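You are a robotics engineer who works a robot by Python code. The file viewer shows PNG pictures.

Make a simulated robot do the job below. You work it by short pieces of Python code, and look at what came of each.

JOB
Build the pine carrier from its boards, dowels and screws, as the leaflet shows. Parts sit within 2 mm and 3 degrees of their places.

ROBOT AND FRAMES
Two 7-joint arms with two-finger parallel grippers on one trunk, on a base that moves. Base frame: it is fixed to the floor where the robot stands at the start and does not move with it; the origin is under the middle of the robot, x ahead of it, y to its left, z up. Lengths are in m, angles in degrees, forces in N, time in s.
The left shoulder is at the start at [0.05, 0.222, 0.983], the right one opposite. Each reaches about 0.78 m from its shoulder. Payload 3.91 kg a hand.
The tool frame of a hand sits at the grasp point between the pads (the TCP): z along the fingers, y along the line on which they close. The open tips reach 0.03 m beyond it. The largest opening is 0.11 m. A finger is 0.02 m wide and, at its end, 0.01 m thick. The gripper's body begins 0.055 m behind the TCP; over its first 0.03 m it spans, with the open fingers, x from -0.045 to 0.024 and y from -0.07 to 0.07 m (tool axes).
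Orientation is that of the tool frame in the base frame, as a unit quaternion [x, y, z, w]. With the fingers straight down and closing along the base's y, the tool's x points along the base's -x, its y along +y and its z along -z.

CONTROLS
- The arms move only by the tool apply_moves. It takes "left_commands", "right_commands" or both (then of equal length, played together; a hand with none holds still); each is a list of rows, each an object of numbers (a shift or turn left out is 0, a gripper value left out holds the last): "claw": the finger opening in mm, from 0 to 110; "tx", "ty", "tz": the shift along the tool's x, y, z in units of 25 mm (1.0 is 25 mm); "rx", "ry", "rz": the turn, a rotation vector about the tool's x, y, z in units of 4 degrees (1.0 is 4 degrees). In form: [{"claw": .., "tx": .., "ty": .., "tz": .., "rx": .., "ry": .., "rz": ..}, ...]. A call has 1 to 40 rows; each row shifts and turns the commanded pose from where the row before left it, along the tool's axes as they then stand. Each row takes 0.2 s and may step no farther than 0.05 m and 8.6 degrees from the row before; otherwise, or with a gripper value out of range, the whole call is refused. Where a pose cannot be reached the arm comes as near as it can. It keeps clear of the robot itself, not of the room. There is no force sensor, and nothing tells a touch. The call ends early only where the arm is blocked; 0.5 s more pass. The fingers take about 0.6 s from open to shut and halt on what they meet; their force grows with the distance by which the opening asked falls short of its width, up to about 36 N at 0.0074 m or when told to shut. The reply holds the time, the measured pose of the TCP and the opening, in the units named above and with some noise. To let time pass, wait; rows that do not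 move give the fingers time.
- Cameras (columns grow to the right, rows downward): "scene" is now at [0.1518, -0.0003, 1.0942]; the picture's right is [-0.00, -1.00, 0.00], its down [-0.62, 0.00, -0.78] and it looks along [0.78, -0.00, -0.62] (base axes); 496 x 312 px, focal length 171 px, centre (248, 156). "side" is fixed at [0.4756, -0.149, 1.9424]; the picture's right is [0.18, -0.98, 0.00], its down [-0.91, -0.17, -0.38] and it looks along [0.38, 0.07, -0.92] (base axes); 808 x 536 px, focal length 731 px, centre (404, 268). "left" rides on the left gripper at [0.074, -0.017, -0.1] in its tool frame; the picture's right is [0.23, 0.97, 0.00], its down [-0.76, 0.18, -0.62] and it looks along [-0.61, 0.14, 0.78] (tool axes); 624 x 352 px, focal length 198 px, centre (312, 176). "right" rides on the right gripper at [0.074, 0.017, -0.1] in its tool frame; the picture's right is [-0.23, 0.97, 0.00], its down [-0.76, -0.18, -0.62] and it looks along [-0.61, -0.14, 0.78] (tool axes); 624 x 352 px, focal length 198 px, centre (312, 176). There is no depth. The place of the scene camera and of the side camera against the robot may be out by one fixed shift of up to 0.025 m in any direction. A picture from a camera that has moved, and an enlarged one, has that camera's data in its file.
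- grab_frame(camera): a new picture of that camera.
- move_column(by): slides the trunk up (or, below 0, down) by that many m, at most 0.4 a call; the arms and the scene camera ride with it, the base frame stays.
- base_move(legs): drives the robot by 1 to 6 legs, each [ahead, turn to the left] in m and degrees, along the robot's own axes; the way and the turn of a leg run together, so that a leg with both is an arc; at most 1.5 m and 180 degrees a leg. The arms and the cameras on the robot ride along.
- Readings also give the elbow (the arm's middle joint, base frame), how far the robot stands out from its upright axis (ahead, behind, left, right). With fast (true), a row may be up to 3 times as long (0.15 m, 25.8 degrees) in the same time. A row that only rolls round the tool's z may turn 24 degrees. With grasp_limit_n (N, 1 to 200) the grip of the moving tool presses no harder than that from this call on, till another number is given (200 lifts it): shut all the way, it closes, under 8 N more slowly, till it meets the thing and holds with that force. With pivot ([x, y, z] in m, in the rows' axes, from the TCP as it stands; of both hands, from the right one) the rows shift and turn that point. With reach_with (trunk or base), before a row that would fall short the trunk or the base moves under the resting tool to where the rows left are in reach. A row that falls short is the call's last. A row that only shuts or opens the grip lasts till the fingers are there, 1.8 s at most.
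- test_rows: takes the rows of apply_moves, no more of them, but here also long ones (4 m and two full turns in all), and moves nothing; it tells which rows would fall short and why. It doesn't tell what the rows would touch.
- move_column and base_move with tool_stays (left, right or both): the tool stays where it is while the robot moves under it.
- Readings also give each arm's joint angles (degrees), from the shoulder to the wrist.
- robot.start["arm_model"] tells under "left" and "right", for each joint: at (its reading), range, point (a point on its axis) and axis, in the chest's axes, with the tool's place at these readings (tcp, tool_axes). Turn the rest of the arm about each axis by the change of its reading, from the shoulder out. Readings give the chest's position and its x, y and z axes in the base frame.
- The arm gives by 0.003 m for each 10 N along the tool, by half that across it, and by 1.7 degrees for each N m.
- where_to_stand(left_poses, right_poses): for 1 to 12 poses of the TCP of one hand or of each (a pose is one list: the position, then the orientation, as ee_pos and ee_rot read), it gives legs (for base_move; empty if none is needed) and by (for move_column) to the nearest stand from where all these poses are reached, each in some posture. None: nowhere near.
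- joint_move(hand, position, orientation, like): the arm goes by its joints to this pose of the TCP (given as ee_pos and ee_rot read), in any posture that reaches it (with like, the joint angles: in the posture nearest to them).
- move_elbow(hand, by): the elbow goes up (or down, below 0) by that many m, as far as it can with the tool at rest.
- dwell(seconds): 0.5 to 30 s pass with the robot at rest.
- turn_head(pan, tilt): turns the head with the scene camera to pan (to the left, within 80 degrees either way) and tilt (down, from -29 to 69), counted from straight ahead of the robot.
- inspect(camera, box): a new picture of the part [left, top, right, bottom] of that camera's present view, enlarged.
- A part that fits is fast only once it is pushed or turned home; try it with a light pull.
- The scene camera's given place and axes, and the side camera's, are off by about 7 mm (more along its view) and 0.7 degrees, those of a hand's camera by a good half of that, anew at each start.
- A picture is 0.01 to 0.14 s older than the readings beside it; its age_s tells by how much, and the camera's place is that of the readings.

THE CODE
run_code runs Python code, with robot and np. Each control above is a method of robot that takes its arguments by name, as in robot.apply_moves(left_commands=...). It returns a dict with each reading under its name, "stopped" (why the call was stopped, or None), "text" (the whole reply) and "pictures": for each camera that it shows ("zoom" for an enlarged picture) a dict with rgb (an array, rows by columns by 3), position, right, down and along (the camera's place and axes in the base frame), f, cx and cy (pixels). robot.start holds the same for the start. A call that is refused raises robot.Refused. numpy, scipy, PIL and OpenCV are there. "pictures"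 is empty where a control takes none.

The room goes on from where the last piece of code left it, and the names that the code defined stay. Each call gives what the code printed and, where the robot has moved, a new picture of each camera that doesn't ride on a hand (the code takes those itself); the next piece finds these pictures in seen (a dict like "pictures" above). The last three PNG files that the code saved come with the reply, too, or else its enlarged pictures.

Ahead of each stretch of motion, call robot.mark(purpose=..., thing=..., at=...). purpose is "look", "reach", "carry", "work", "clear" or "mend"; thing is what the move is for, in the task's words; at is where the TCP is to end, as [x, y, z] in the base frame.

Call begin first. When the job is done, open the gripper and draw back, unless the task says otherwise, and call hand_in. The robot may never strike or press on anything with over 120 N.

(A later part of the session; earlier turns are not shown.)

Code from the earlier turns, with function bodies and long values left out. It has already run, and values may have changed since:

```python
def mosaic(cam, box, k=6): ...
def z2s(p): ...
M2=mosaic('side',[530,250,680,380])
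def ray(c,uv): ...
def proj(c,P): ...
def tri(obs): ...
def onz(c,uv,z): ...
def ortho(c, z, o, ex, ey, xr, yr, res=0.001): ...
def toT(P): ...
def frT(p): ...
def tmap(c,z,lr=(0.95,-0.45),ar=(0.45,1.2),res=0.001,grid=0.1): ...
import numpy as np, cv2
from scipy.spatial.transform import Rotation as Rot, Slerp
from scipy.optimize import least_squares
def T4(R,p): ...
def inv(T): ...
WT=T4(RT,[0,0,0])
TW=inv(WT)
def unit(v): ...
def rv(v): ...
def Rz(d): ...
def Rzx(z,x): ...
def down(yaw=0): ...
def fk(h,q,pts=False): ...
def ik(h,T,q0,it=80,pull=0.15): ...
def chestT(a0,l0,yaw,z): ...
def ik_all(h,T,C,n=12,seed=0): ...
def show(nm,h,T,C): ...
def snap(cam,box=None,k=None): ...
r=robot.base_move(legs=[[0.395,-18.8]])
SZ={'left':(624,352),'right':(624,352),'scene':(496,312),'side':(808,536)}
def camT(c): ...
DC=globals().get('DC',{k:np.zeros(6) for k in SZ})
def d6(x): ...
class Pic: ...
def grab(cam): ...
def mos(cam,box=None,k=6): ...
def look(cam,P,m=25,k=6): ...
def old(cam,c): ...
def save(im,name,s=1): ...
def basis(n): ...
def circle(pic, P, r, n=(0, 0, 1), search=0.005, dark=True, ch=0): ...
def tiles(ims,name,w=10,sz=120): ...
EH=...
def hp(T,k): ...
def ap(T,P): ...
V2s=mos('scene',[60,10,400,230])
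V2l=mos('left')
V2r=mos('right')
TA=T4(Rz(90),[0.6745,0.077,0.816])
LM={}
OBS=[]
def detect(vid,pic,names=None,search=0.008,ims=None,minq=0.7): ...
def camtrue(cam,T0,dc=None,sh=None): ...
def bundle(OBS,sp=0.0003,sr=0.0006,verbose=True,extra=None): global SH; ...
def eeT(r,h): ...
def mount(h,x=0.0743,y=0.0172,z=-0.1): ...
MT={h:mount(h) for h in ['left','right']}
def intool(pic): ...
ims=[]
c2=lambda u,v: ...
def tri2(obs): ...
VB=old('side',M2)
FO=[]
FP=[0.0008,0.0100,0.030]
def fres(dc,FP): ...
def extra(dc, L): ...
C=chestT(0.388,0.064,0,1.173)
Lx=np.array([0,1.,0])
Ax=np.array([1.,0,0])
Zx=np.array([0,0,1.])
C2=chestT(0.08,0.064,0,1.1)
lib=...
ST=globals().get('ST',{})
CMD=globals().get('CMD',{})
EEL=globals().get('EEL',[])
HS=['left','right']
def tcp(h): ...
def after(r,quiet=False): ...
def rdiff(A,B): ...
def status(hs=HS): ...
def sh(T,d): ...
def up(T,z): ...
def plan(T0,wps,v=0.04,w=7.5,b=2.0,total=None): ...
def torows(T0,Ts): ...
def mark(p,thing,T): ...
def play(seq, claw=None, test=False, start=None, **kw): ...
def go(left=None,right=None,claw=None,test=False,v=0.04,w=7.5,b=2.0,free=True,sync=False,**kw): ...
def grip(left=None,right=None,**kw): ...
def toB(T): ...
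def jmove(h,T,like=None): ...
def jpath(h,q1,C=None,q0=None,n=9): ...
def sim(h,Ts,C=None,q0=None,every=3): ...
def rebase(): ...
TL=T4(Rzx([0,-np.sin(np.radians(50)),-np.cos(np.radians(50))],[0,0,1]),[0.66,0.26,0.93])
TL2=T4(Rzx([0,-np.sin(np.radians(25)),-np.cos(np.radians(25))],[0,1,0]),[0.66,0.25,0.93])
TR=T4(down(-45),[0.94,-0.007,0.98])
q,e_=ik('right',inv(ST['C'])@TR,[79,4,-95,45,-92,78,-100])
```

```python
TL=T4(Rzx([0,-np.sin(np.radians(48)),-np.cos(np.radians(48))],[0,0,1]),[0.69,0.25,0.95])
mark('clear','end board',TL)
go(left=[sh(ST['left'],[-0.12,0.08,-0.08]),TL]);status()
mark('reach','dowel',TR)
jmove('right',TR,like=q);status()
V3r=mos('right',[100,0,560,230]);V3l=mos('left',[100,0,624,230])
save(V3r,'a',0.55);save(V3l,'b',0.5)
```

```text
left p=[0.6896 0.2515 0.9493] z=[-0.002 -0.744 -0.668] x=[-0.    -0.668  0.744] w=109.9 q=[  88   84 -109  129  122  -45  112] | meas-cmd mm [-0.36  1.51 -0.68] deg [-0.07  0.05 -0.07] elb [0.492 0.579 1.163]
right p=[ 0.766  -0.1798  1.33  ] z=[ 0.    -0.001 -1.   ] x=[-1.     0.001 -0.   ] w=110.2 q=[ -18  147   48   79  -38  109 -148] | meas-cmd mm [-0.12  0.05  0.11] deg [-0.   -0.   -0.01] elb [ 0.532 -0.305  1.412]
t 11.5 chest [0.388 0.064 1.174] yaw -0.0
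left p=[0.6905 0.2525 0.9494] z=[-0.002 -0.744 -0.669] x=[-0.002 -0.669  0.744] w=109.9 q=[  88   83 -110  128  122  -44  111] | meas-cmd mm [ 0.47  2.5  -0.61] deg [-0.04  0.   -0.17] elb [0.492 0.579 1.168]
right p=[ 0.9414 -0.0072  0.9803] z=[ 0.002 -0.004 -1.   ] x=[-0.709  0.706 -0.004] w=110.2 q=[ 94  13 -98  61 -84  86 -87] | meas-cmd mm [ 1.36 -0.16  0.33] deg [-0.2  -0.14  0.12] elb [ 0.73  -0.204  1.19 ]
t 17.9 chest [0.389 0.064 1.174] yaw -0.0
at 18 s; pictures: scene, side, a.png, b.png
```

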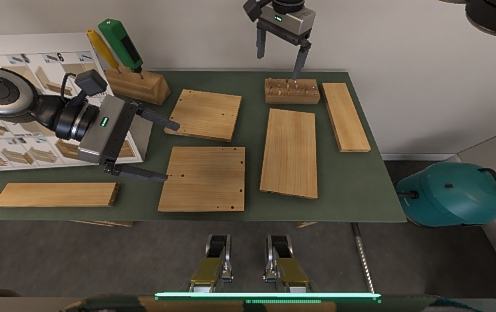

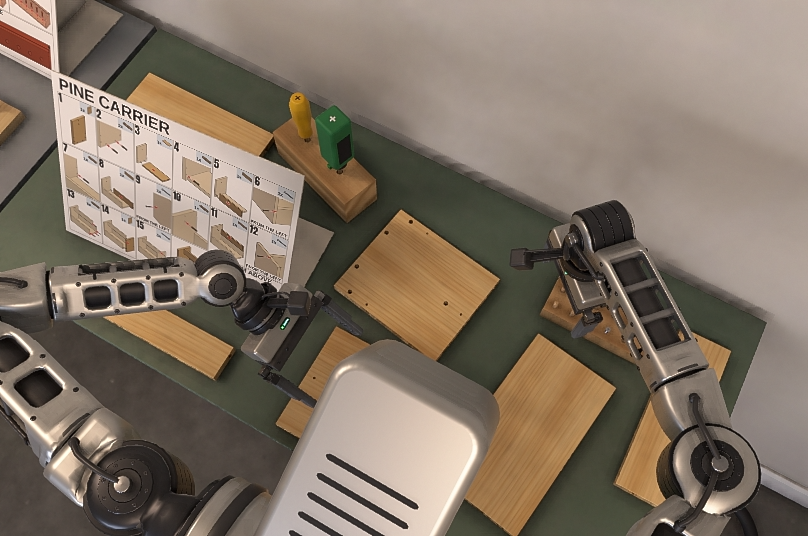

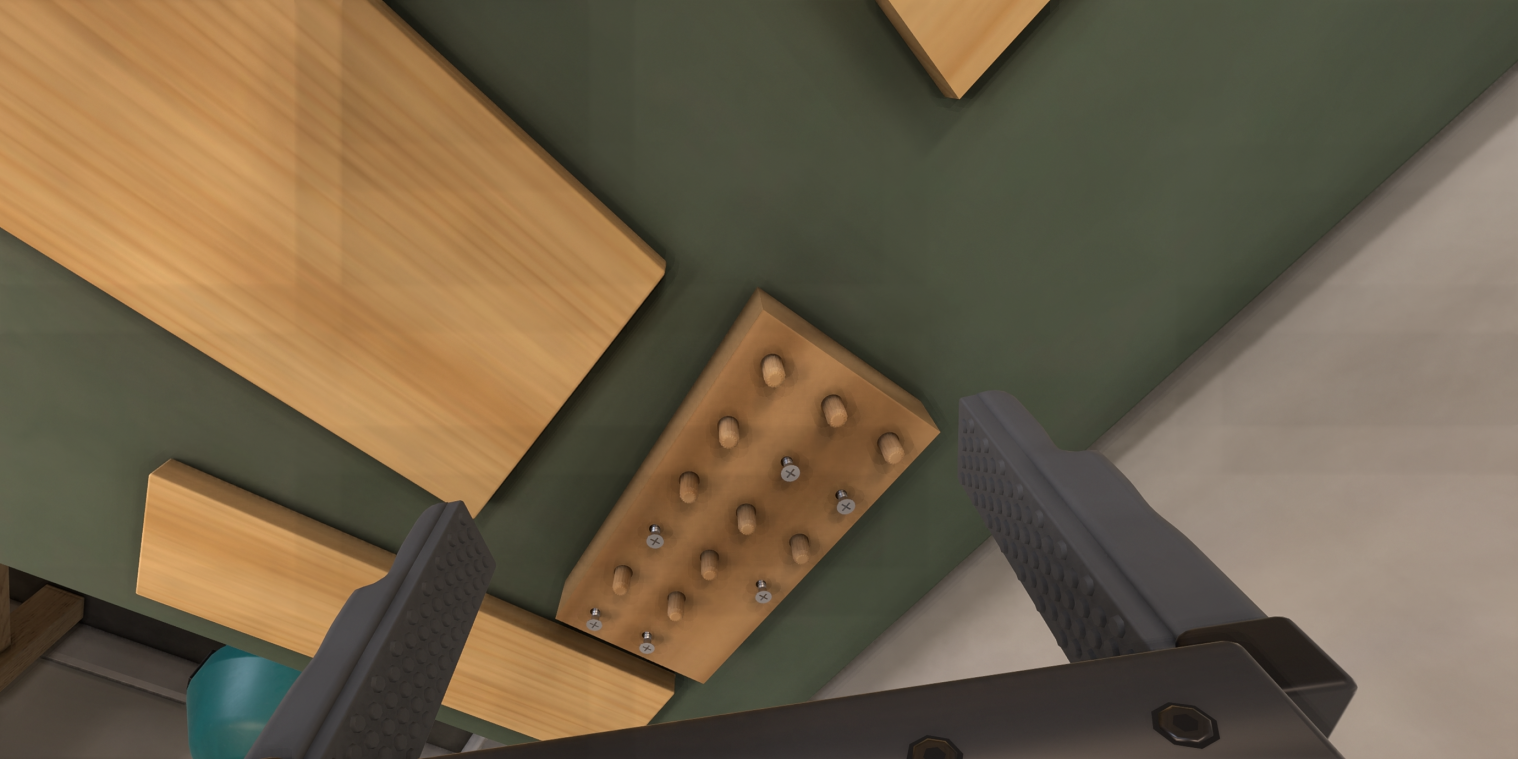

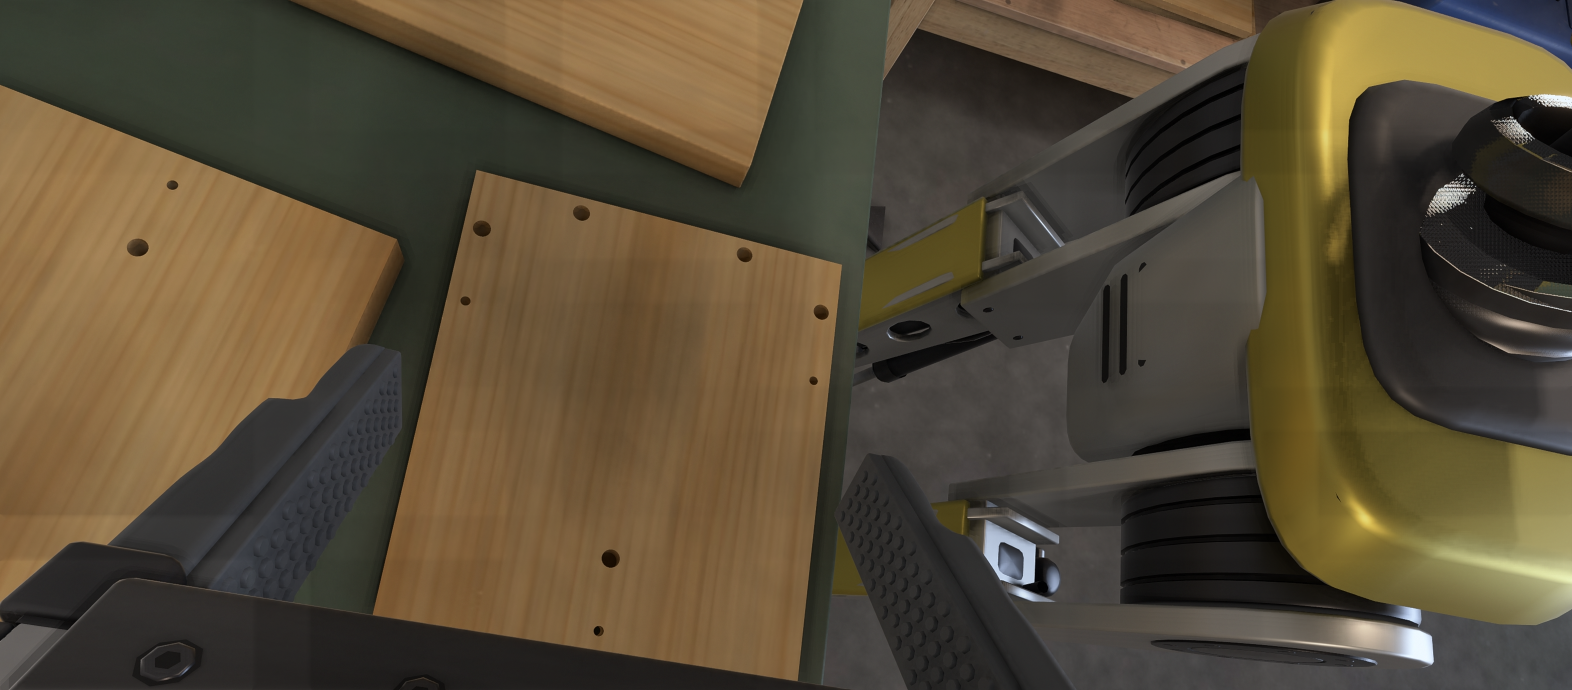

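```python
SCR={'S03':(0,3),'S05':(0,5),'S11':(1,1),'S15':(1,5),'S21':(2,1),'S23':(2,3)}
for k,(i,j) in SCR.items(): LM[k]=np.array([0.968+0.03*i,-0.007-0.03*j,0.8405])
def greyness(pic):
    import copy;p=copy.copy(pic);f=pic.rgb.astype(np.float32);g=np.clip(255*(f[...,2]+5)/(f[...,0]+5)*0.9,0,255).astype(np.uint8);p.rgb=np.stack([g]*3,-1);return p
def detectS(vid,pic,names,ims):
    g=greyness(pic);n=0
    for k in names:
        o=circle(g,LM[k],0.0039,search=0.004,dark=False)
        if o is None: continue
        ims.append(o[3]);print(vid,k,o[0],round(o[1]*1e3,2),round(o[2],2),round(o[4],2))
        if o[2]>0.55 and o[4]>0.25: OBS.append((vid,pic.cam,pic.T0,k,pic.n(pic.p(o[0])),0.7/pic.f));n+=1
ims=[]
for vid,p in [('s0',VB),('c2',V2s),('r2',V2r),('l2',V2l),('r3',V3r)]: detectS(vid,p,list(SCR),ims)
print(detect('l3',V3l,search=0.004,ims=ims))
tiles(ims,'a',w=12,sz=130)
e,dv=bundle(OBS,sp=0.0001,sr=0.0002,extra=extra);print(extra.x)
for k in SCR: print(k,LM[k])
for k in EH: print(k,LM['A'+k])
for h in HS: print(h,np.mean([x[1][:3,3] for x in EEL if x[0]==h],0))
```

```text
s0 S03 [ 0.9702 -0.0961  0.8405] 3.9 0.85 0.49
s0 S05 [ 0.97   -0.1564  0.8405] 3.89 0.93 0.47
s0 S11 [ 1.0006 -0.036   0.8405] 3.92 0.86 0.56
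s0 S15 [ 1.     -0.1564  0.8405] 3.91 0.99 0.48
s0 S21 [ 1.0307 -0.0362  0.8405] 3.88 0.96 0.49
s0 S23 [ 1.0304 -0.0965  0.8405] 3.88 1.0 0.47
c2 S03 [ 0.9707 -0.0961  0.8405] 3.93 0.99 0.41
c2 S05 [ 0.9704 -0.1565  0.8405] 3.93 0.88 0.4
c2 S11 [ 1.0012 -0.036   0.8405] 3.94 0.89 0.48
c2 S15 [ 1.0005 -0.1566  0.8405] 3.87 1.0 0.39
c2 S21 [ 1.0313 -0.0362  0.8405] 3.9 0.71 0.3
c2 S23 [ 1.031  -0.0966  0.8405] 3.92 0.9 0.28
r2 S03 [ 0.9704 -0.0965  0.8405] 3.99 0.86 0.39
r2 S05 [ 0.97   -0.1568  0.8405] 3.99 0.86 0.38
r2 S11 [ 1.0009 -0.0364  0.8405] 4.07 0.92 0.48
r2 S15 [ 1.0001 -0.1568  0.8405] 4.03 0.86 0.39
r2 S21 [ 1.0309 -0.0365  0.8405] 3.94 0.97 0.4
r2 S23 [ 1.0306 -0.097   0.8405] 3.97 0.96 0.38
l2 S03 [ 0.9699 -0.0956  0.8405] 4.0 0.93 0.45
l2 S05 [ 0.9696 -0.1557  0.8405] 3.97 1.0 0.45
l2 S11 [ 1.0003 -0.0357  0.8405] 4.04 0.9 0.49
l2 S15 [ 0.9996 -0.1557  0.8405] 4.0 1.0 0.46
l2 S21 [ 1.0281 -0.0355  0.8405] 4.02 0.26 0.2
l2 S23 [ 1.03   -0.0961  0.8405] 3.96 0.99 0.44
r3 S03 [ 0.9727 -0.0973  0.8405] 3.96 1.0 0.34
r3 S05 [ 0.9724 -0.1583  0.8405] 3.95 0.93 0.38
r3 S11 [ 1.0033 -0.0367  0.8405] 4.01 1.0 0.2
r3 S15 [ 1.0029 -0.1585  0.8405] 3.98 1.0 0.29
r3 S21 [ 1.0307 -0.0349  0.8405] 4.07 0.4 0.17
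r3 S23 [ 1.0336 -0.098   0.8405] 3.97 1.0 0.13
10
left [ 0.01 -0.84  3.19] [-0.131 -0.233 -0.072] sd [0.17 0.21 0.49] [0.035 0.028 0.021]
right [-2.38 -1.21 -1.82] [-0.006  0.223 -0.15 ] sd [0.18 0.22 0.49] [0.027 0.027 0.025]
scene [-0.17 -2.83 10.99] [-0.476  0.169 -0.079] sd [1.44 1.24 0.93] [0.035 0.036 0.027]
side [ 0.98 -4.22  0.16] [-0.145  0.335  0.164] sd [2.   2.14 1.22] [0.09  0.079 0.03 ]
shift [-0.0004  0.0078  0.0087]
c0 12 rms 0.61 [-0.03  0.02  0.03] [-0.005 -0.001  0.   ]
c1 9 rms 0.37 [-0.03  0.   -0.  ] [ 0.    -0.004 -0.002]
c2 22 rms 0.33 [ 0.06 -0.02 -0.03] [0.005 0.005 0.002]
l0 3 rms 2.81 [-0.02 -0.17  0.01] [ 0.019 -0.002  0.006]
l1 13 rms 0.55 [0.09 0.08 0.05] [-0.011  0.017 -0.004]
l2 15 rms 0.82 [-0.03  0.18 -0.03] [-0.018 -0.01   0.   ]
l3 10 rms 0.33 [-0.06 -0.17 -0.05] [ 0.013 -0.006 -0.001]
r0 5 rms 0.52 [-0.05 -0.04  0.02] [ 0.005 -0.008 -0.002]
r1 11 rms 0.50 [-0.    0.08 -0.  ] [-0.015 -0.001  0.005]
r2 14 rms 0.75 [ 0.08 -0.   -0.03] [ 0.001  0.013 -0.006]
r3 3 rms 4.51 [-0.12 -0.22 -0.  ] [ 0.016 -0.009  0.002]
s0 22 rms 0.34 [ 0. -0.  0.] [-0.  0.  0.]
plane z 0.8148510761480136 sd [0.0002 0.0002 0.0004]
[0.0015 0.01   0.0312]
S03 [ 0.971  -0.0967  0.8382]
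S05 [ 0.9707 -0.157   0.8383]
S11 [ 1.0013 -0.0365  0.8383]
S15 [ 1.0007 -0.157   0.8384]
S21 [ 1.0313 -0.0367  0.8384]
S23 [ 1.0311 -0.0971  0.8382]
b+ [0.6394 0.0885 0.8149]
b- [0.7197 0.0881 0.8148]
s+ [0.5974 0.1087 0.8149]
s- [0.7619 0.108  0.8148]
hd [0.6804 0.2458 0.8149]
ss+ [0.5976 0.1448 0.8149]
ss- [0.7621 0.1441 0.8148]
hs [0.6805 0.2769 0.8149]
left [ 0.0732 -0.0173 -0.1002]
right [ 0.0737  0.0163 -0.0997]
at 18 s; pictures: a.png
```

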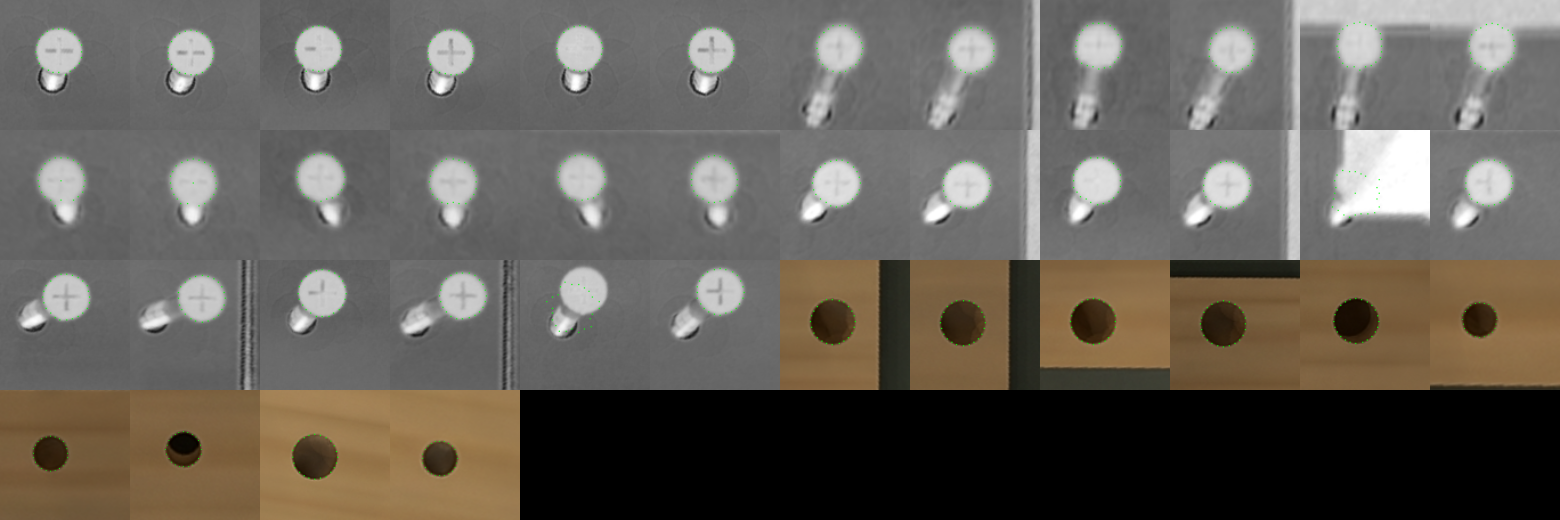

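```python
OBS=[o for o in OBS if o[0]!='r3']
for k in ['S03','S05','S11','S15','S23']:
    o=circle(greyness(V3r),LM[k],0.0039,search=0.002,dark=False);OBS.append(('r3','right',V3r.T0,k,V3r.n(V3r.p(o[0])),0.7/V3r.f))
def dims(): print('dims',[round(np.linalg.norm(LM[a]-LM[b])*1e3,2) for a,b in [('As+','As-'),('Bs+','Bs-'),('Ab+','Ab-'),('Ahd','Ahs'),('S11','S15'),('S03','S23')]], (np.linalg.norm(LM['Ahs']-(LM['Ab+']+LM['Ab-'])/2)*1e3).round(2))
e,dv=bundle(OBS,sp=0.0001,sr=0.0002);dims()
e,dv=bundle(OBS,sp=0.0005,sr=0.001,extra=extra);dims();print(extra.x)
```

```text
left [-1.72 -2.11  6.62] [-0.115 -0.262 -0.002] sd [0.49 0.42 0.92] [0.046 0.031 0.03 ]
right [-3.65 -4.13  1.89] [-0.121  0.226 -0.045] sd [0.31 0.37 0.93] [0.033 0.043 0.027]
scene [ 1.54 -3.47 11.21] [-0.469  0.177 -0.016] sd [1.47 1.27 0.94] [0.035 0.039 0.031]
side [ 3.94 -1.5   0.74] [-0.031  0.295  0.248] sd [2.04 2.12 1.23] [0.089 0.081 0.035]
shift [0.0003 0.0083 0.0049]
c0 12 rms 0.73 [-0.01  0.02  0.03] [-0.006  0.003  0.001]
c1 9 rms 0.44 [-0.05 -0.    0.  ] [ 0.001 -0.007 -0.004]
c2 22 rms 0.40 [ 0.06 -0.02 -0.03] [0.005 0.004 0.003]
l0 3 rms 2.81 [-0.04 -0.17  0.  ] [ 0.019 -0.004  0.007]
l1 13 rms 0.51 [0.06 0.08 0.04] [-0.01   0.013 -0.005]
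l2 15 rms 0.62 [-0.06  0.1  -0.04] [-0.01  -0.013  0.003]
l3 10 rms 0.29 [ 0.03 -0.01  0.01] [ 0.001  0.004 -0.005]
r0 5 rms 0.47 [-0.04  0.05  0.02] [-0.006 -0.006  0.002]
r1 11 rms 0.37 [-0.03  0.06  0.02] [-0.01  -0.007  0.002]
r2 14 rms 0.70 [ 0.1  -0.05 -0.06] [ 0.01   0.015 -0.005]
r3 5 rms 0.91 [-0.03 -0.06  0.03] [ 0.005 -0.002  0.   ]
s0 22 rms 0.32 [ 0. -0.  0.] [-0.  0.  0.]
plane z 0.811700417506334 sd [0.0004 0.0003 0.0008]
dims [np.float64(164.33), np.float64(164.33), np.float64(80.16), np.float64(31.08), np.float64(120.26), np.float64(60.21)] 188.41
left [0.24 0.06 3.24] [-0.03  -0.288 -0.164] sd [0.21 0.28 0.76] [0.065 0.049 0.054]
right [-2.01 -0.46 -1.79] [-0.031  0.185 -0.241] sd [0.24 0.3  0.77] [0.06  0.056 0.06 ]
scene [-0.13 -0.89 10.88] [-0.449  0.18  -0.156] sd [2.68 2.09 1.93] [0.05  0.059 0.059]
side [ 0.54 -1.01  0.37] [-0.071  0.319  0.105] sd [2.92 2.62 2.37] [0.113 0.107 0.076]
shift [0.0017 0.0079 0.0099]
c0 12 rms 0.27 [-0.17 -0.11  0.16] [-0.005 -0.     0.001]
c1 9 rms 0.27 [-0.04  0.14 -0.01] [-0.013 -0.002 -0.008]
c2 22 rms 0.16 [ 0.21 -0.04 -0.07] [0.015 0.004 0.006]
l0 3 rms 0.54 [-0.27 -0.54  0.08] [ 0.06  -0.021  0.01 ]
l1 13 rms 0.21 [0.09 0.28 0.16] [-0.037  0.032 -0.026]
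l2 15 rms 0.30 [ 0.31  0.74 -0.21] [-0.062 -0.003  0.019]
l3 10 rms 0.17 [-0.28 -0.85 -0.18] [ 0.049 -0.026  0.019]
r0 5 rms 0.21 [-0.22 -0.07  0.02] [ 0.001 -0.026 -0.005]
r1 11 rms 0.31 [-0.1   0.03 -0.23] [-0.032  0.006  0.012]
r2 14 rms 0.34 [ 0.49  0.08 -0.26] [-0.02   0.045 -0.009]
r3 5 rms 0.40 [-0.46 -1.13  0.3 ] [ 0.089 -0.03   0.003]
s0 22 rms 0.14 [ 0.   -0.01  0.  ] [-0.     0.002  0.001]
plane z 0.8152962990754976 sd [0.0004 0.0003 0.0007]
dims [np.float64(164.47), np.float64(164.51), np.float64(80.24), np.float64(31.09), np.float64(120.38), np.float64(60.2)] 188.56
[0.0012 0.0099 0.0302]
at 18 s; pictures: none, as the robot has not moved
```

```python
D0=LM['S03']+[0,0.0903,0]
TG=T4(down(-45),[D0[0],D0[1],0.895])
mark('reach','dowel',up(TG,-0.033))
go(right=[TG],claw={'right':20},v=0.03);status(['right'])
V4r=mos('right',[230,60,440,220]);save(V4r,'a',1.3)
```

```text
right p=[ 0.9707 -0.0055  0.8946] z=[-0.003  0.002 -1.   ] x=[-0.708  0.707  0.003] w=20.4 q=[  84    4 -100   42  -86   79  -98] | meas-cmd mm [-0.75  0.63 -0.44] deg [0.11 0.17 0.05] elb [ 0.735 -0.162  1.139]
t 19.4 chest [0.389 0.064 1.174] yaw -0.0
at 19 s; pictures: scene, side, a.png
```

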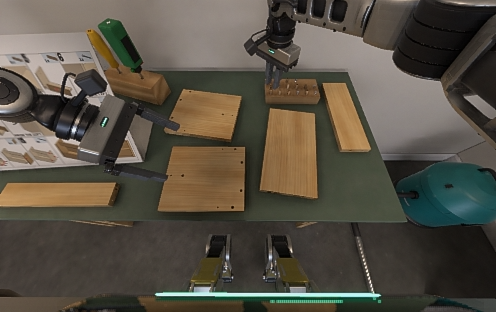

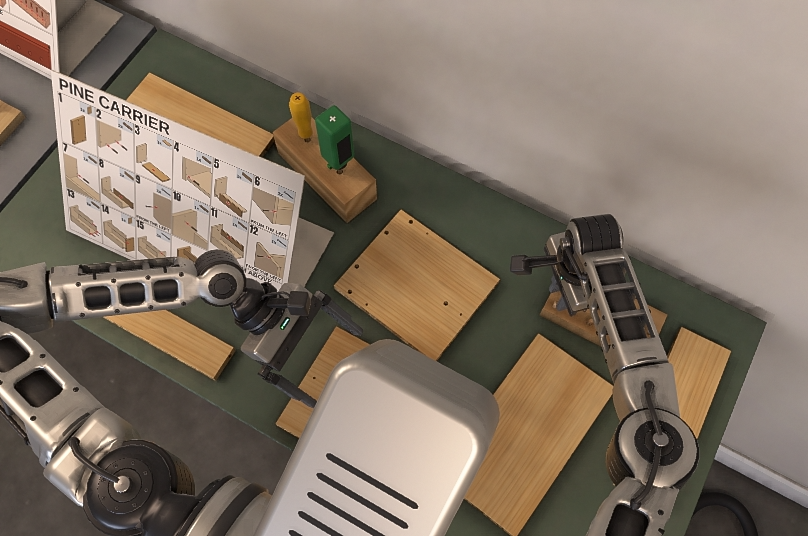

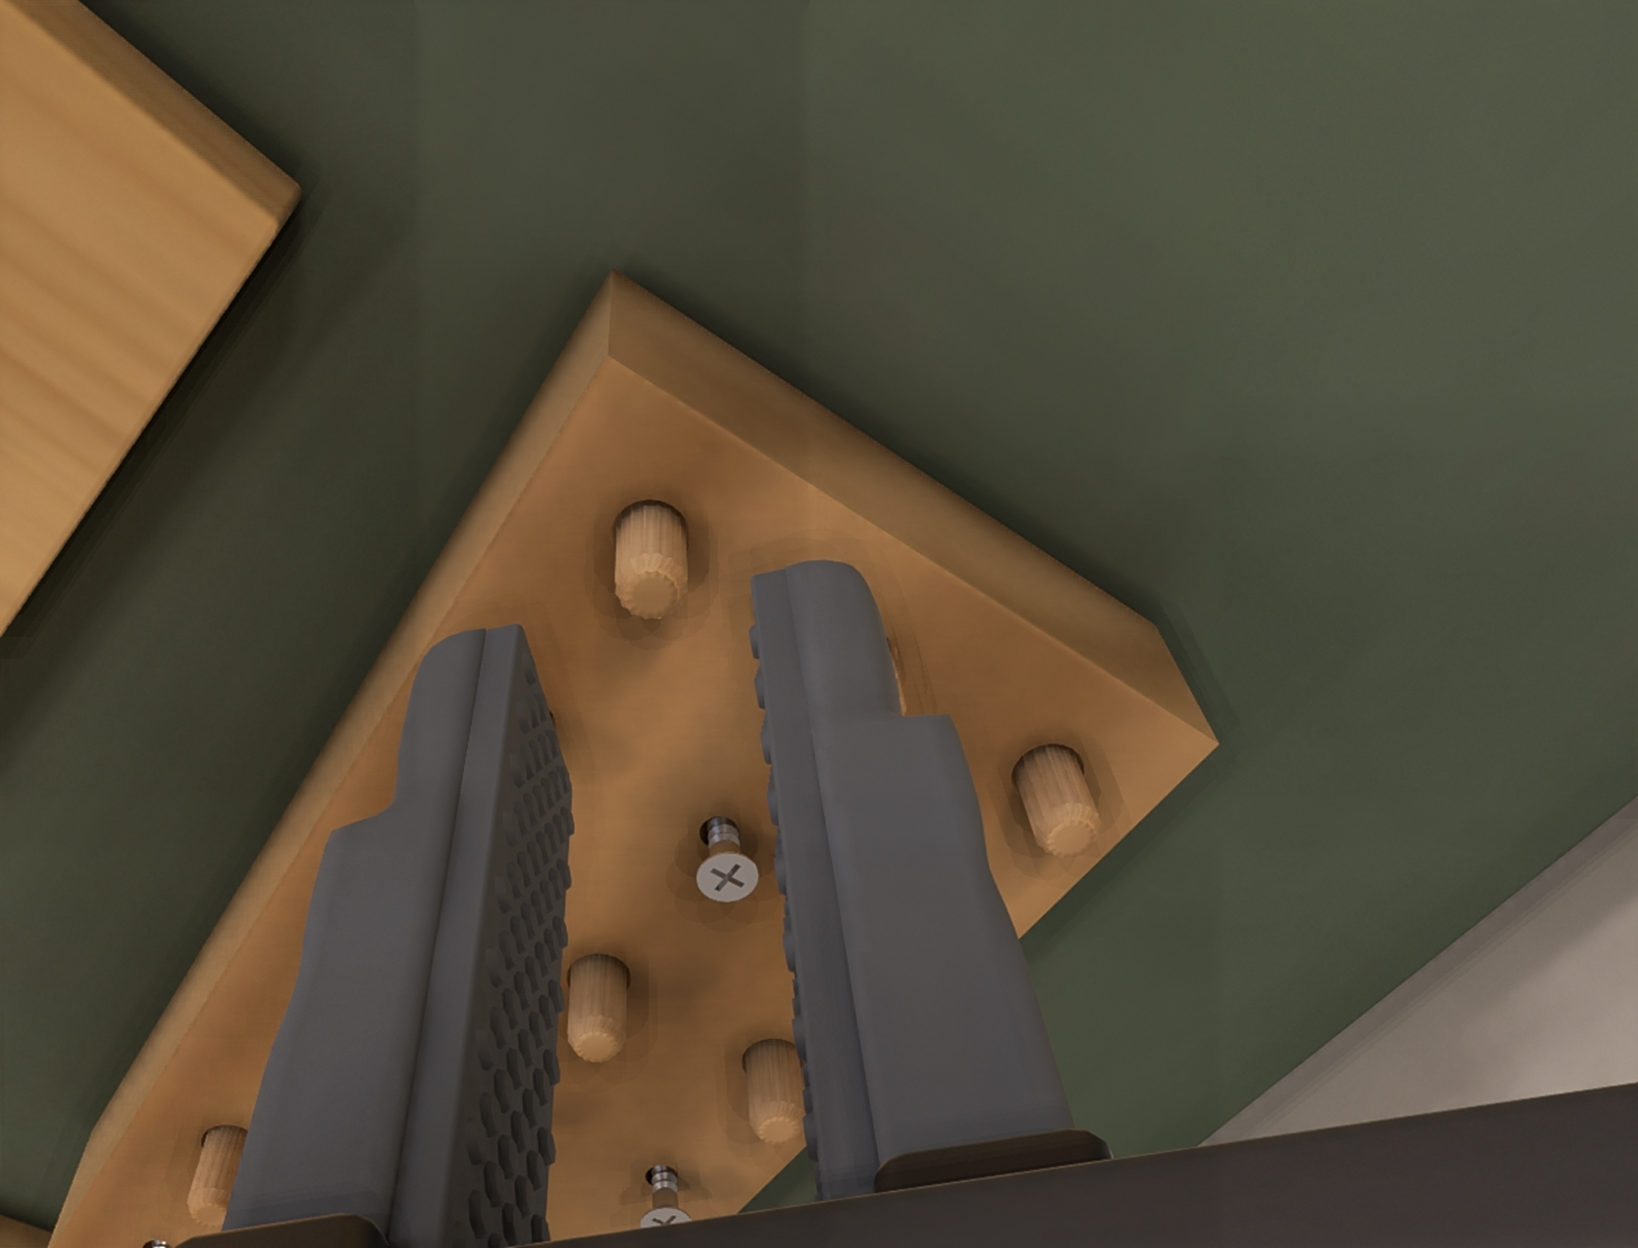

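```python
a=lambda u,v:(u/1.3,v/1.3);b=lambda u,v:(u/.55,v/.55)
print('corner1',tri2([(V4r,a(611,355)),(V3r,b(763,312))]),tri2([(V4r,a(611,355)),(VB,(78,353)),(V2s,c2(1115,467))]))
print('corner2',tri2([(V4r,a(1219,744)),(V3r,b(940,432))]),tri2([(V4r,a(1219,744)),(VB,(216,87)),(V2s,c2(1109,369))]))
print('screw',tri2([(V4r,a(728,877)),(V3r,b(790.5,473))]),LM['S11'])
print('screw on z',V4r.onz(a(728,877),LM['S11'][2]))
print('dowel',tri2([(V4r,a(651,594)),(VB,(160,316))]))
print('corner on z',V4r.onz(a(611,355),0.829),V4r.onz(a(1219,744),0.829),V4r.onz(a(613,270),0.7993))
def cyl(pic,im,P0,P1,r,col=(0,255,0),s=1,ends=True):
    ex,ey=basis(np.array(P1)-P0);an=np.linspace(0,2*np.pi,41)
    for P in ([P0,P1] if ends else [P0]):
        uv=pic.p(np.asarray(P)+r*(np.outer(np.cos(an),ex)+np.outer(np.sin(an),ey)))*s
        for u in uv[::2]: cv2.circle(im,(int(u[0]*16-8),int(u[1]*16-8)),10,col,-1,cv2.LINE_AA,4)
ims=[]
for p in [V4r,V3r,VB]:
    im=cv2.resize(p.rgb,None,fx=4,fy=4,interpolation=cv2.INTER_CUBIC)
    cyl(p,im,[D0[0],D0[1],0.829],[D0[0],D0[1],0.8425],0.004,s=4)
    u=(p.p([D0[0],D0[1],0.836])*4).astype(int);ims.append(im[u[1]-250:u[1]+250,u[0]-200:u[0]+200])
save(np.hstack(ims),'a')
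ims=[]
p=intool(V4r)
for s in [1,-1]:
    im=p.rect([0,s*0.0114,0.0],[1,0,0],[0,0,1],0.02,0.04,0.0001).copy()
    for x in [-0.01,0,0.01]: cv2.line(im,(int(200+x*1e4),0),(int(200+x*1e4),800),(0,255,0),1)
    cv2.line(im,(0,100),(400,100),(0,255,0),1);ims.append(im)
im=p.rect([0.01,0,0.0],[0,1,0],[0,0,1],0.03,0.04,0.0001).copy()
for x in [-0.0102,0,0.0102]: cv2.line(im,(int(300+x*1e4),0),(int(300+x*1e4),800),(0,255,0),1)
cv2.line(im,(0,100),(600,100),(0,255,0),1);ims.append(im)
save(np.hstack(ims),'b')
```

```text
corner1 (array([0.9566, 0.0085, 0.8297]), array([0.0014, 0.0014])) (array([0.9556, 0.0095, 0.8311]), array([0.0005, 0.0006, 0.0002]))
corner2 (array([1.0561, 0.0049, 0.8163]), array([0.0004, 0.0004])) (array([1.046 , 0.0088, 0.8303]), array([0.0002, 0.0004, 0.0004]))
screw (array([ 1.0042, -0.0388,  0.835 ]), array([0.0009, 0.0009])) [ 1.0019 -0.0364  0.8392]
screw on z [ 1.0012 -0.0362  0.8392]
dowel (array([ 0.9702, -0.0056,  0.8452]), array([0.0003, 0.0003]))
corner on z [0.9556 0.0092 0.829 ] [1.0467 0.0085 0.829 ] [0.9553 0.0092 0.7993]
at 19 s; pictures: a.png, b.png
```

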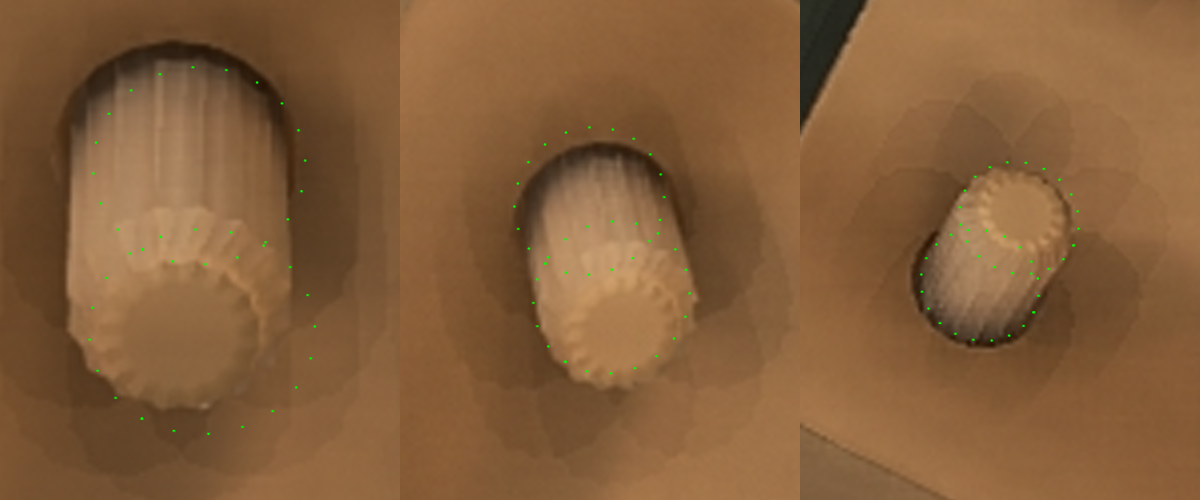

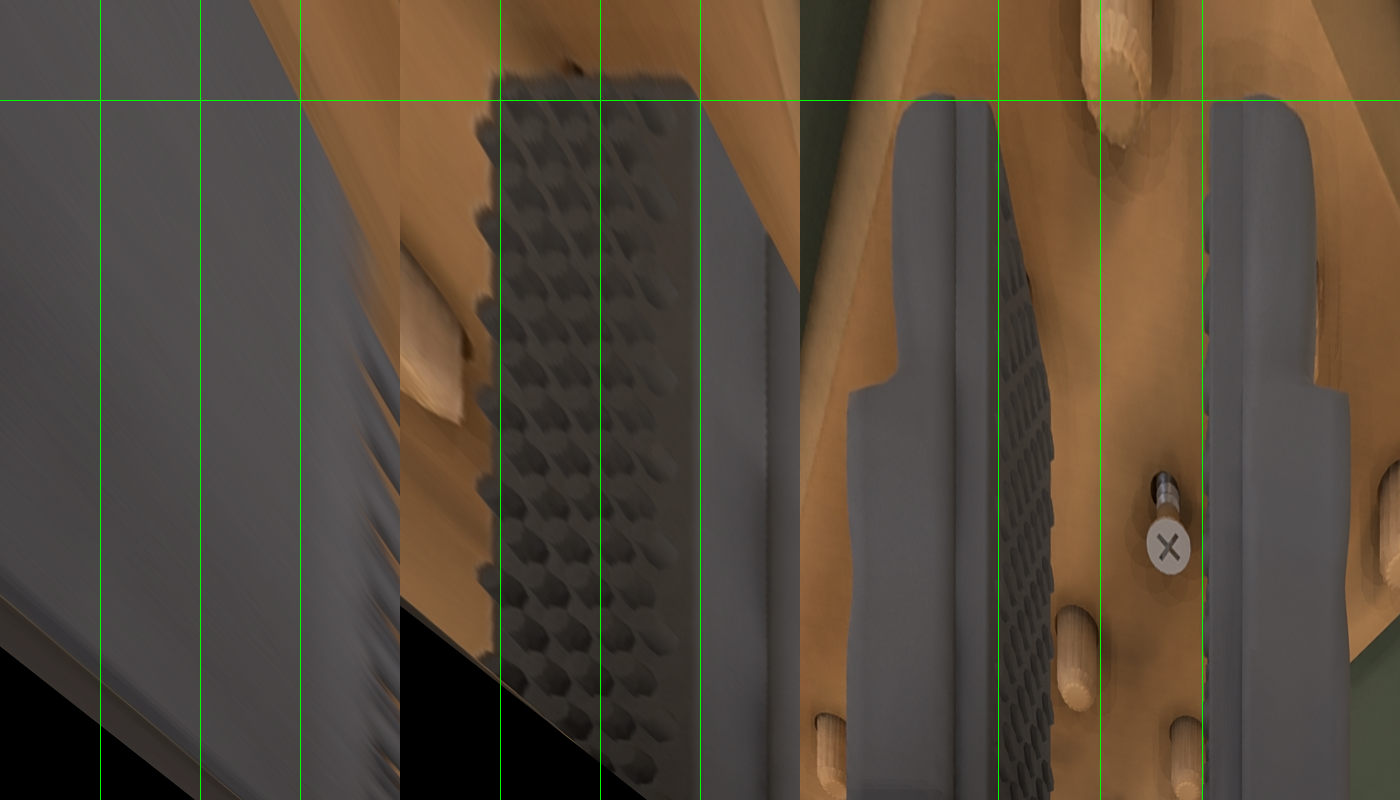

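```python
def rel(h,d=(0,0,0),rot=None,piv=None):
    T=CMD[h].copy()
    if rot is not None:
        R=rv(rot);c=T[:3,3] if piv is None else np.asarray(piv);T=T4(R@T[:3,:3],c+R@(T[:3,3]-c))
    return sh(T,np.asarray(d,float))
mark('reach','dowel',up(ST['right'],-0.032))
go(right=rel('right',[0,0,0.8628-ST['right'][2,3]]),free=False,v=0.015);status(['right'])
G1=mos('right',[270,100,374,200])
grip(right=0);status(['right'])
G2=mos('right',[270,100,374,200])
mark('carry','dowel',hp(TA,'b-')+[0,0,0.06])
go(right=rel('right',[0,0,0.04]),free=False,v=0.015);status(['right'])
G3=mos('right',[270,100,374,200])
save(np.hstack([G1.rgb,G2.rgb,G3.rgb]),'a')
Z=look('scene',ap(ST['right'],[0,0,0.03]),m=20);save(Z,'b',2)
```

```text
right p=[ 0.9699 -0.0066  0.8616] z=[-0.004  0.002 -1.   ] x=[-0.707  0.707  0.005] w=20.4 q=[  80    3 -100   38  -87   76 -100] | meas-cmd mm [-1.52 -0.42 -1.65] deg [0.13 0.24 0.  ] elb [ 0.732 -0.151  1.122]
t 20.8 chest [0.389 0.064 1.174] yaw -0.0
right p=[ 0.9698 -0.0065  0.8621] z=[-0.004  0.002 -1.   ] x=[-0.707  0.707  0.005] w=6.3 q=[  80    3 -100   38  -87   76 -100] | meas-cmd mm [-1.65 -0.36 -1.15] deg [0.13 0.24 0.  ] elb [ 0.733 -0.153  1.12 ]
t 21.5 chest [0.389 0.064 1.174] yaw -0.0
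right p=[ 0.9688 -0.008   0.9026] z=[-0.004  0.003 -1.   ] x=[-0.707  0.707  0.005] w=6.3 q=[ 85   5 -99  43 -86  80 -97] | meas-cmd mm [-2.68 -1.81 -0.69] deg [ 0.18  0.21 -0.01] elb [ 0.734 -0.166  1.144]
t 25.2 chest [0.389 0.064 1.174] yaw -0.0
at 25 s; pictures: scene, side, a.png, b.png
```

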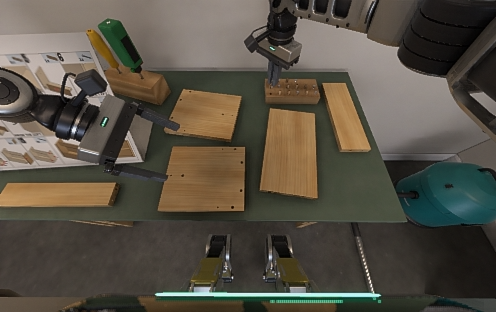

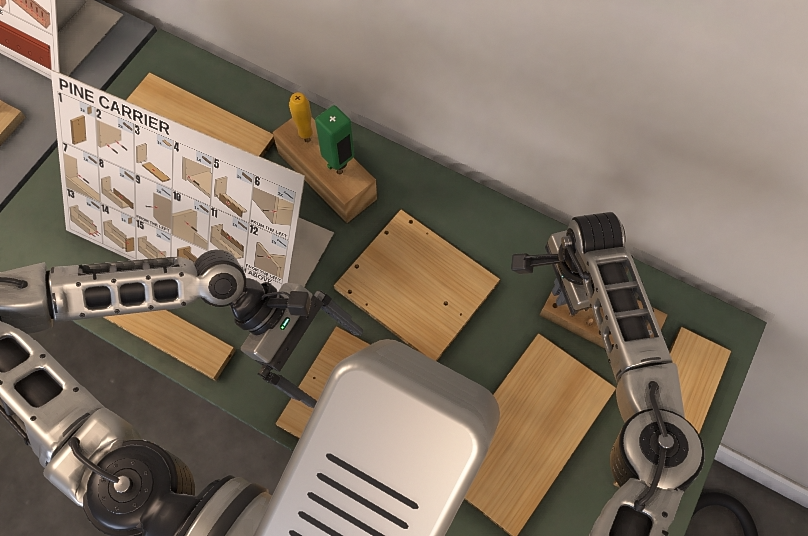

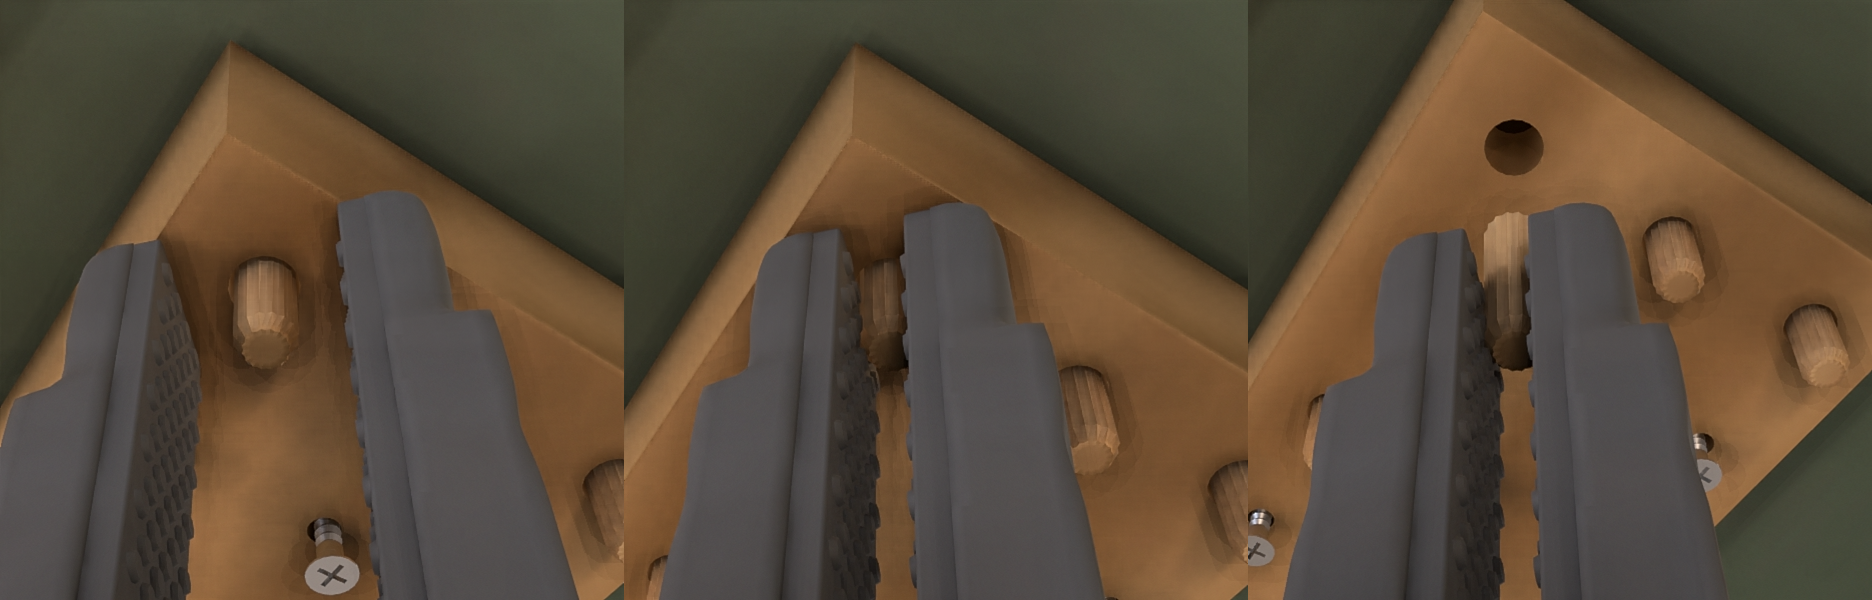

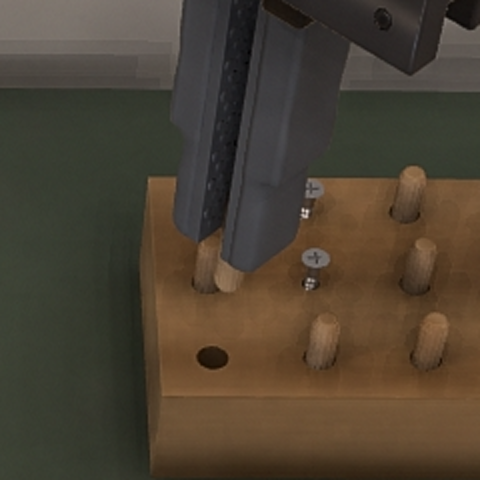

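```python
for nm,p in [('V3r',V3r),('V4r',V4r),('G1',G1),('G2',G2),('G3',G3)]:
    o=circle(greyness(p),LM['S11'],0.0039,search=0.003,dark=False);print(nm,o[0] if o else None,o[2] if o else None)
print(V4r.onz(a(611,355),0.8300),G1.onz((228,133),0.83),G2.onz((853-624,137),0.83),G3.onz((1484-1248,12),0.83))
print(V4r.onz(a(613,270),0.80),G1.onz((231,41),0.80),G2.onz((856-624,43),0.80))
o=circle(G3,[0.97,-0.006,0.83],0.0044);print(o[:3])
for x in EEL[-12:]:
    print(x[0],((x[1][:3,3]-MT[x[0]][:3,3])*1e3).round(1),rdiff(x[1],MT[x[0]]).round(2))
print(tcp('right')[:3,3],ST['right'][:3,3],tcp('left')[:3,3],ST['left'][:3,3])
```

```text
V3r [ 1.0035 -0.0373  0.8392] 1.0
V4r [ 1.0012 -0.0364  0.8392] 1.0
G1 [ 1.0009 -0.0374  0.8392] 0.9861111111111112
G2 [ 1.002  -0.0385  0.8392] 0.4444444444444444
G3 [ 1.0032 -0.0386  0.8392] 0.4305555555555556
[0.9555 0.0095 0.83  ] [0.9551 0.0082 0.83  ] [0.9555 0.0077 0.83  ] [0.954  0.0078 0.83  ]
[0.9552 0.0094 0.8   ] [0.9548 0.0085 0.8   ] [0.955  0.0082 0.8   ]
(array([ 0.9688, -0.0074,  0.83  ]), np.float64(0.004551803088820546), np.float64(1.0))
left [-1.4 -0.1 -0.9] [-0.01 -0.07 -0.03]
right [ 0.  -1.5  0.3] [-0.07  0.    0.01]
left [-2.3 -0.3 -1.5] [-0.02  0.04  0.09]
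right [-1.9  0.2  0.3] [ 0.01 -0.08  0.1 ]
left [-2.3 -0.3 -1.5] [-0.03  0.03  0.09]
right [-0.6  0.9 -0.2] [ 0.02 -0.06  0.08]
left [-2.4 -0.4 -1.6] [-0.04  0.04  0.09]
right [-1.6 -1.1  0.4] [0.05 0.   0.12]
left [-2.4 -0.4 -1.6] [-0.04  0.04  0.09]
right [-1.6 -1.1  0.4] [0.05 0.   0.12]
left [-2.3 -0.3 -1.5] [-0.04  0.04  0.09]
right [ 0.1 -2.8  0.8] [-0.    0.02  0.07]
[ 0.9688 -0.008   0.9026] [ 0.9688 -0.008   0.9026] [0.6902 0.2524 0.9496] [0.6902 0.2524 0.9496]
at 25 s; pictures: none, as the robot has not moved
```

```python
CMD['right']=TR@inv(V3r.T0@inv(MT['right']))@CMD['right']
import inspect as _i
lib=r'''
def go(left=None,right=None,claw=None,test=False,v=0.04,w=7.5,b=2.0,free=False,sync=False,**kw):
    W={h:(x if isinstance(x,list) else [x]) for h,x in(('left',left),('right',right)) if x is not None}
    st={h:(ST[h] if free else CMD[h]) for h in W}
    seq={h:plan(st[h],W[h],v,w,b) for h in W}
    if sync: n=max(map(len,seq.values()));seq={h:plan(st[h],W[h],v,w,b,n) for h in W}
    return play(seq,claw,test,st,**kw)
def meanT(Ts,w=None):
    return T4(Rot.from_matrix([T[:3,:3] for T in Ts]).mean(w).as_matrix(),np.average([T[:3,3] for T in Ts],0,w))
def after(r,quiet=False):
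    ST.update({k:v for k,v in r.items() if k not in('pictures','text')})
    for h in HS:
        p=grab(h);ST[h+'_cam']=p.T0@inv(MT[h]);ST[h+'_ee']=eeT(r,h);ST[h]=meanT([ST[h+'_cam'],ST[h+'_ee']]);EEL.append((h,inv(eeT(r,h))@p.T0))
    ST['C']=TW@T4(np.array(r['chest axes']).T,r['chest position'])
    if r.get('stopped'): print('STOPPED',r['stopped'],'|',r['text'][:600])
    return r
def fitrigid(T0,obs,sp=(.01,.01,.01),sr=(.002,.002,.05)):
    # obs: (pic, body point, pixel); pose change in table axes about the body origin, with priors
    def mk(x): return T4(cv2.Rodrigues(x[3:])[0]@T0[:3,:3],T0[:3,3]+x[:3])
    def f(x):
        T=mk(x);return np.r_[np.concatenate([(p.p(ap(T,P))-uv)/0.5 for p,P,uv in obs]),x/np.r_[sp,sr]]
    s=least_squares(f,np.zeros(6),x_scale=1e-3,loss='soft_l1',f_scale=2);return mk(s.x),np.sqrt((s.fun[:-6]**2).mean())*0.5,np.sqrt(np.diag(np.linalg.inv(s.jac.T@s.jac)))
def fitend(pics,T0,keys=None,search=0.004,n=None,ims=None,**kw):
    obs=[];used=[]
    for pic in pics:
        for k in keys or EH:
            r=EH[k][2];o=circle(pic,hp(T0,k),r,n=T0[:3,2],search=search)
            if o and o[2]>0.75 and abs(o[1]/r-1)<0.15 and o[4]>0.25:
                obs.append((pic,[EH[k][0],EH[k][1],0],pic.p(o[0])));used.append(k)
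                if ims is not None: ims.append(o[3])
    T,e,sd=fitrigid(T0,obs,**kw);print('fit',used,'rms px %.2f'%e,'p',T[:3,3].round(4),'yaw %.2f'%yaw(T),'sd mm',(sd[:3]*1e3).round(2));return T
def yaw(T): return np.degrees(np.arctan2(T[1,0],T[0,0]))
'''
open('lib5.py','w').write(lib);exec(lib)
TA=fitend([V3l],T4(Rz(90),[0.6795,0.080,0.8153]))
TA=fitend([V2s],TA)
H1=(LM['Ab-']).copy();print(H1)
TI=T4(down(-10),[H1[0],H1[1],0.816+0.0475+0.008])
mark('carry','dowel',TI)
go(right=[T4(down(-15),[H1[0]+0.02,H1[1]-0.008,0.90]),(TI,0.02)]);status()
I1=mos('right',[150,0,520,215]);I1l=look('left',H1+[0,0,0.015],m=28)
save(I1,'a',0.8);save(I1l,'b',2)
```

```text
fit ['b+', 'b-', 's+', 's-', 'hd', 'ss+', 'ss-', 'hs'] rms px 0.03 p [0.6797 0.0816 0.8157] yaw 89.82 sd mm [0.05 0.07 0.12]
fit ['b+', 'b-', 's+', 's-', 'hd', 'ss+', 'ss-', 'hs'] rms px 0.03 p [0.6796 0.0803 0.8164] yaw 89.82 sd mm [0.18 0.11 0.47]
[0.7204 0.0879 0.8153]
left p=[0.69   0.2511 0.9498] z=[-0.002 -0.743 -0.669] x=[-0.001 -0.669  0.743] w=109.9 q=[  88   83 -110  128  122  -44  111] | meas-cmd mm [ 0.02  1.11 -0.16] deg [-0.01  0.03 -0.14] elb [0.492 0.58  1.166]
right p=[0.7201 0.0879 0.8715] z=[ 0.    -0.001 -1.   ] x=[-0.984  0.176 -0.   ] w=6.3 q=[  85   10 -107  104 -100   75  -73] | meas-cmd mm [-0.31 -0.04 -0.04] deg [-0.07 -0.   -0.16] elb [ 0.732 -0.19   1.14 ]
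t 27.4 chest [0.388 0.064 1.176] yaw -0.0
at 27 s; pictures: scene, side, a.png, b.png
```

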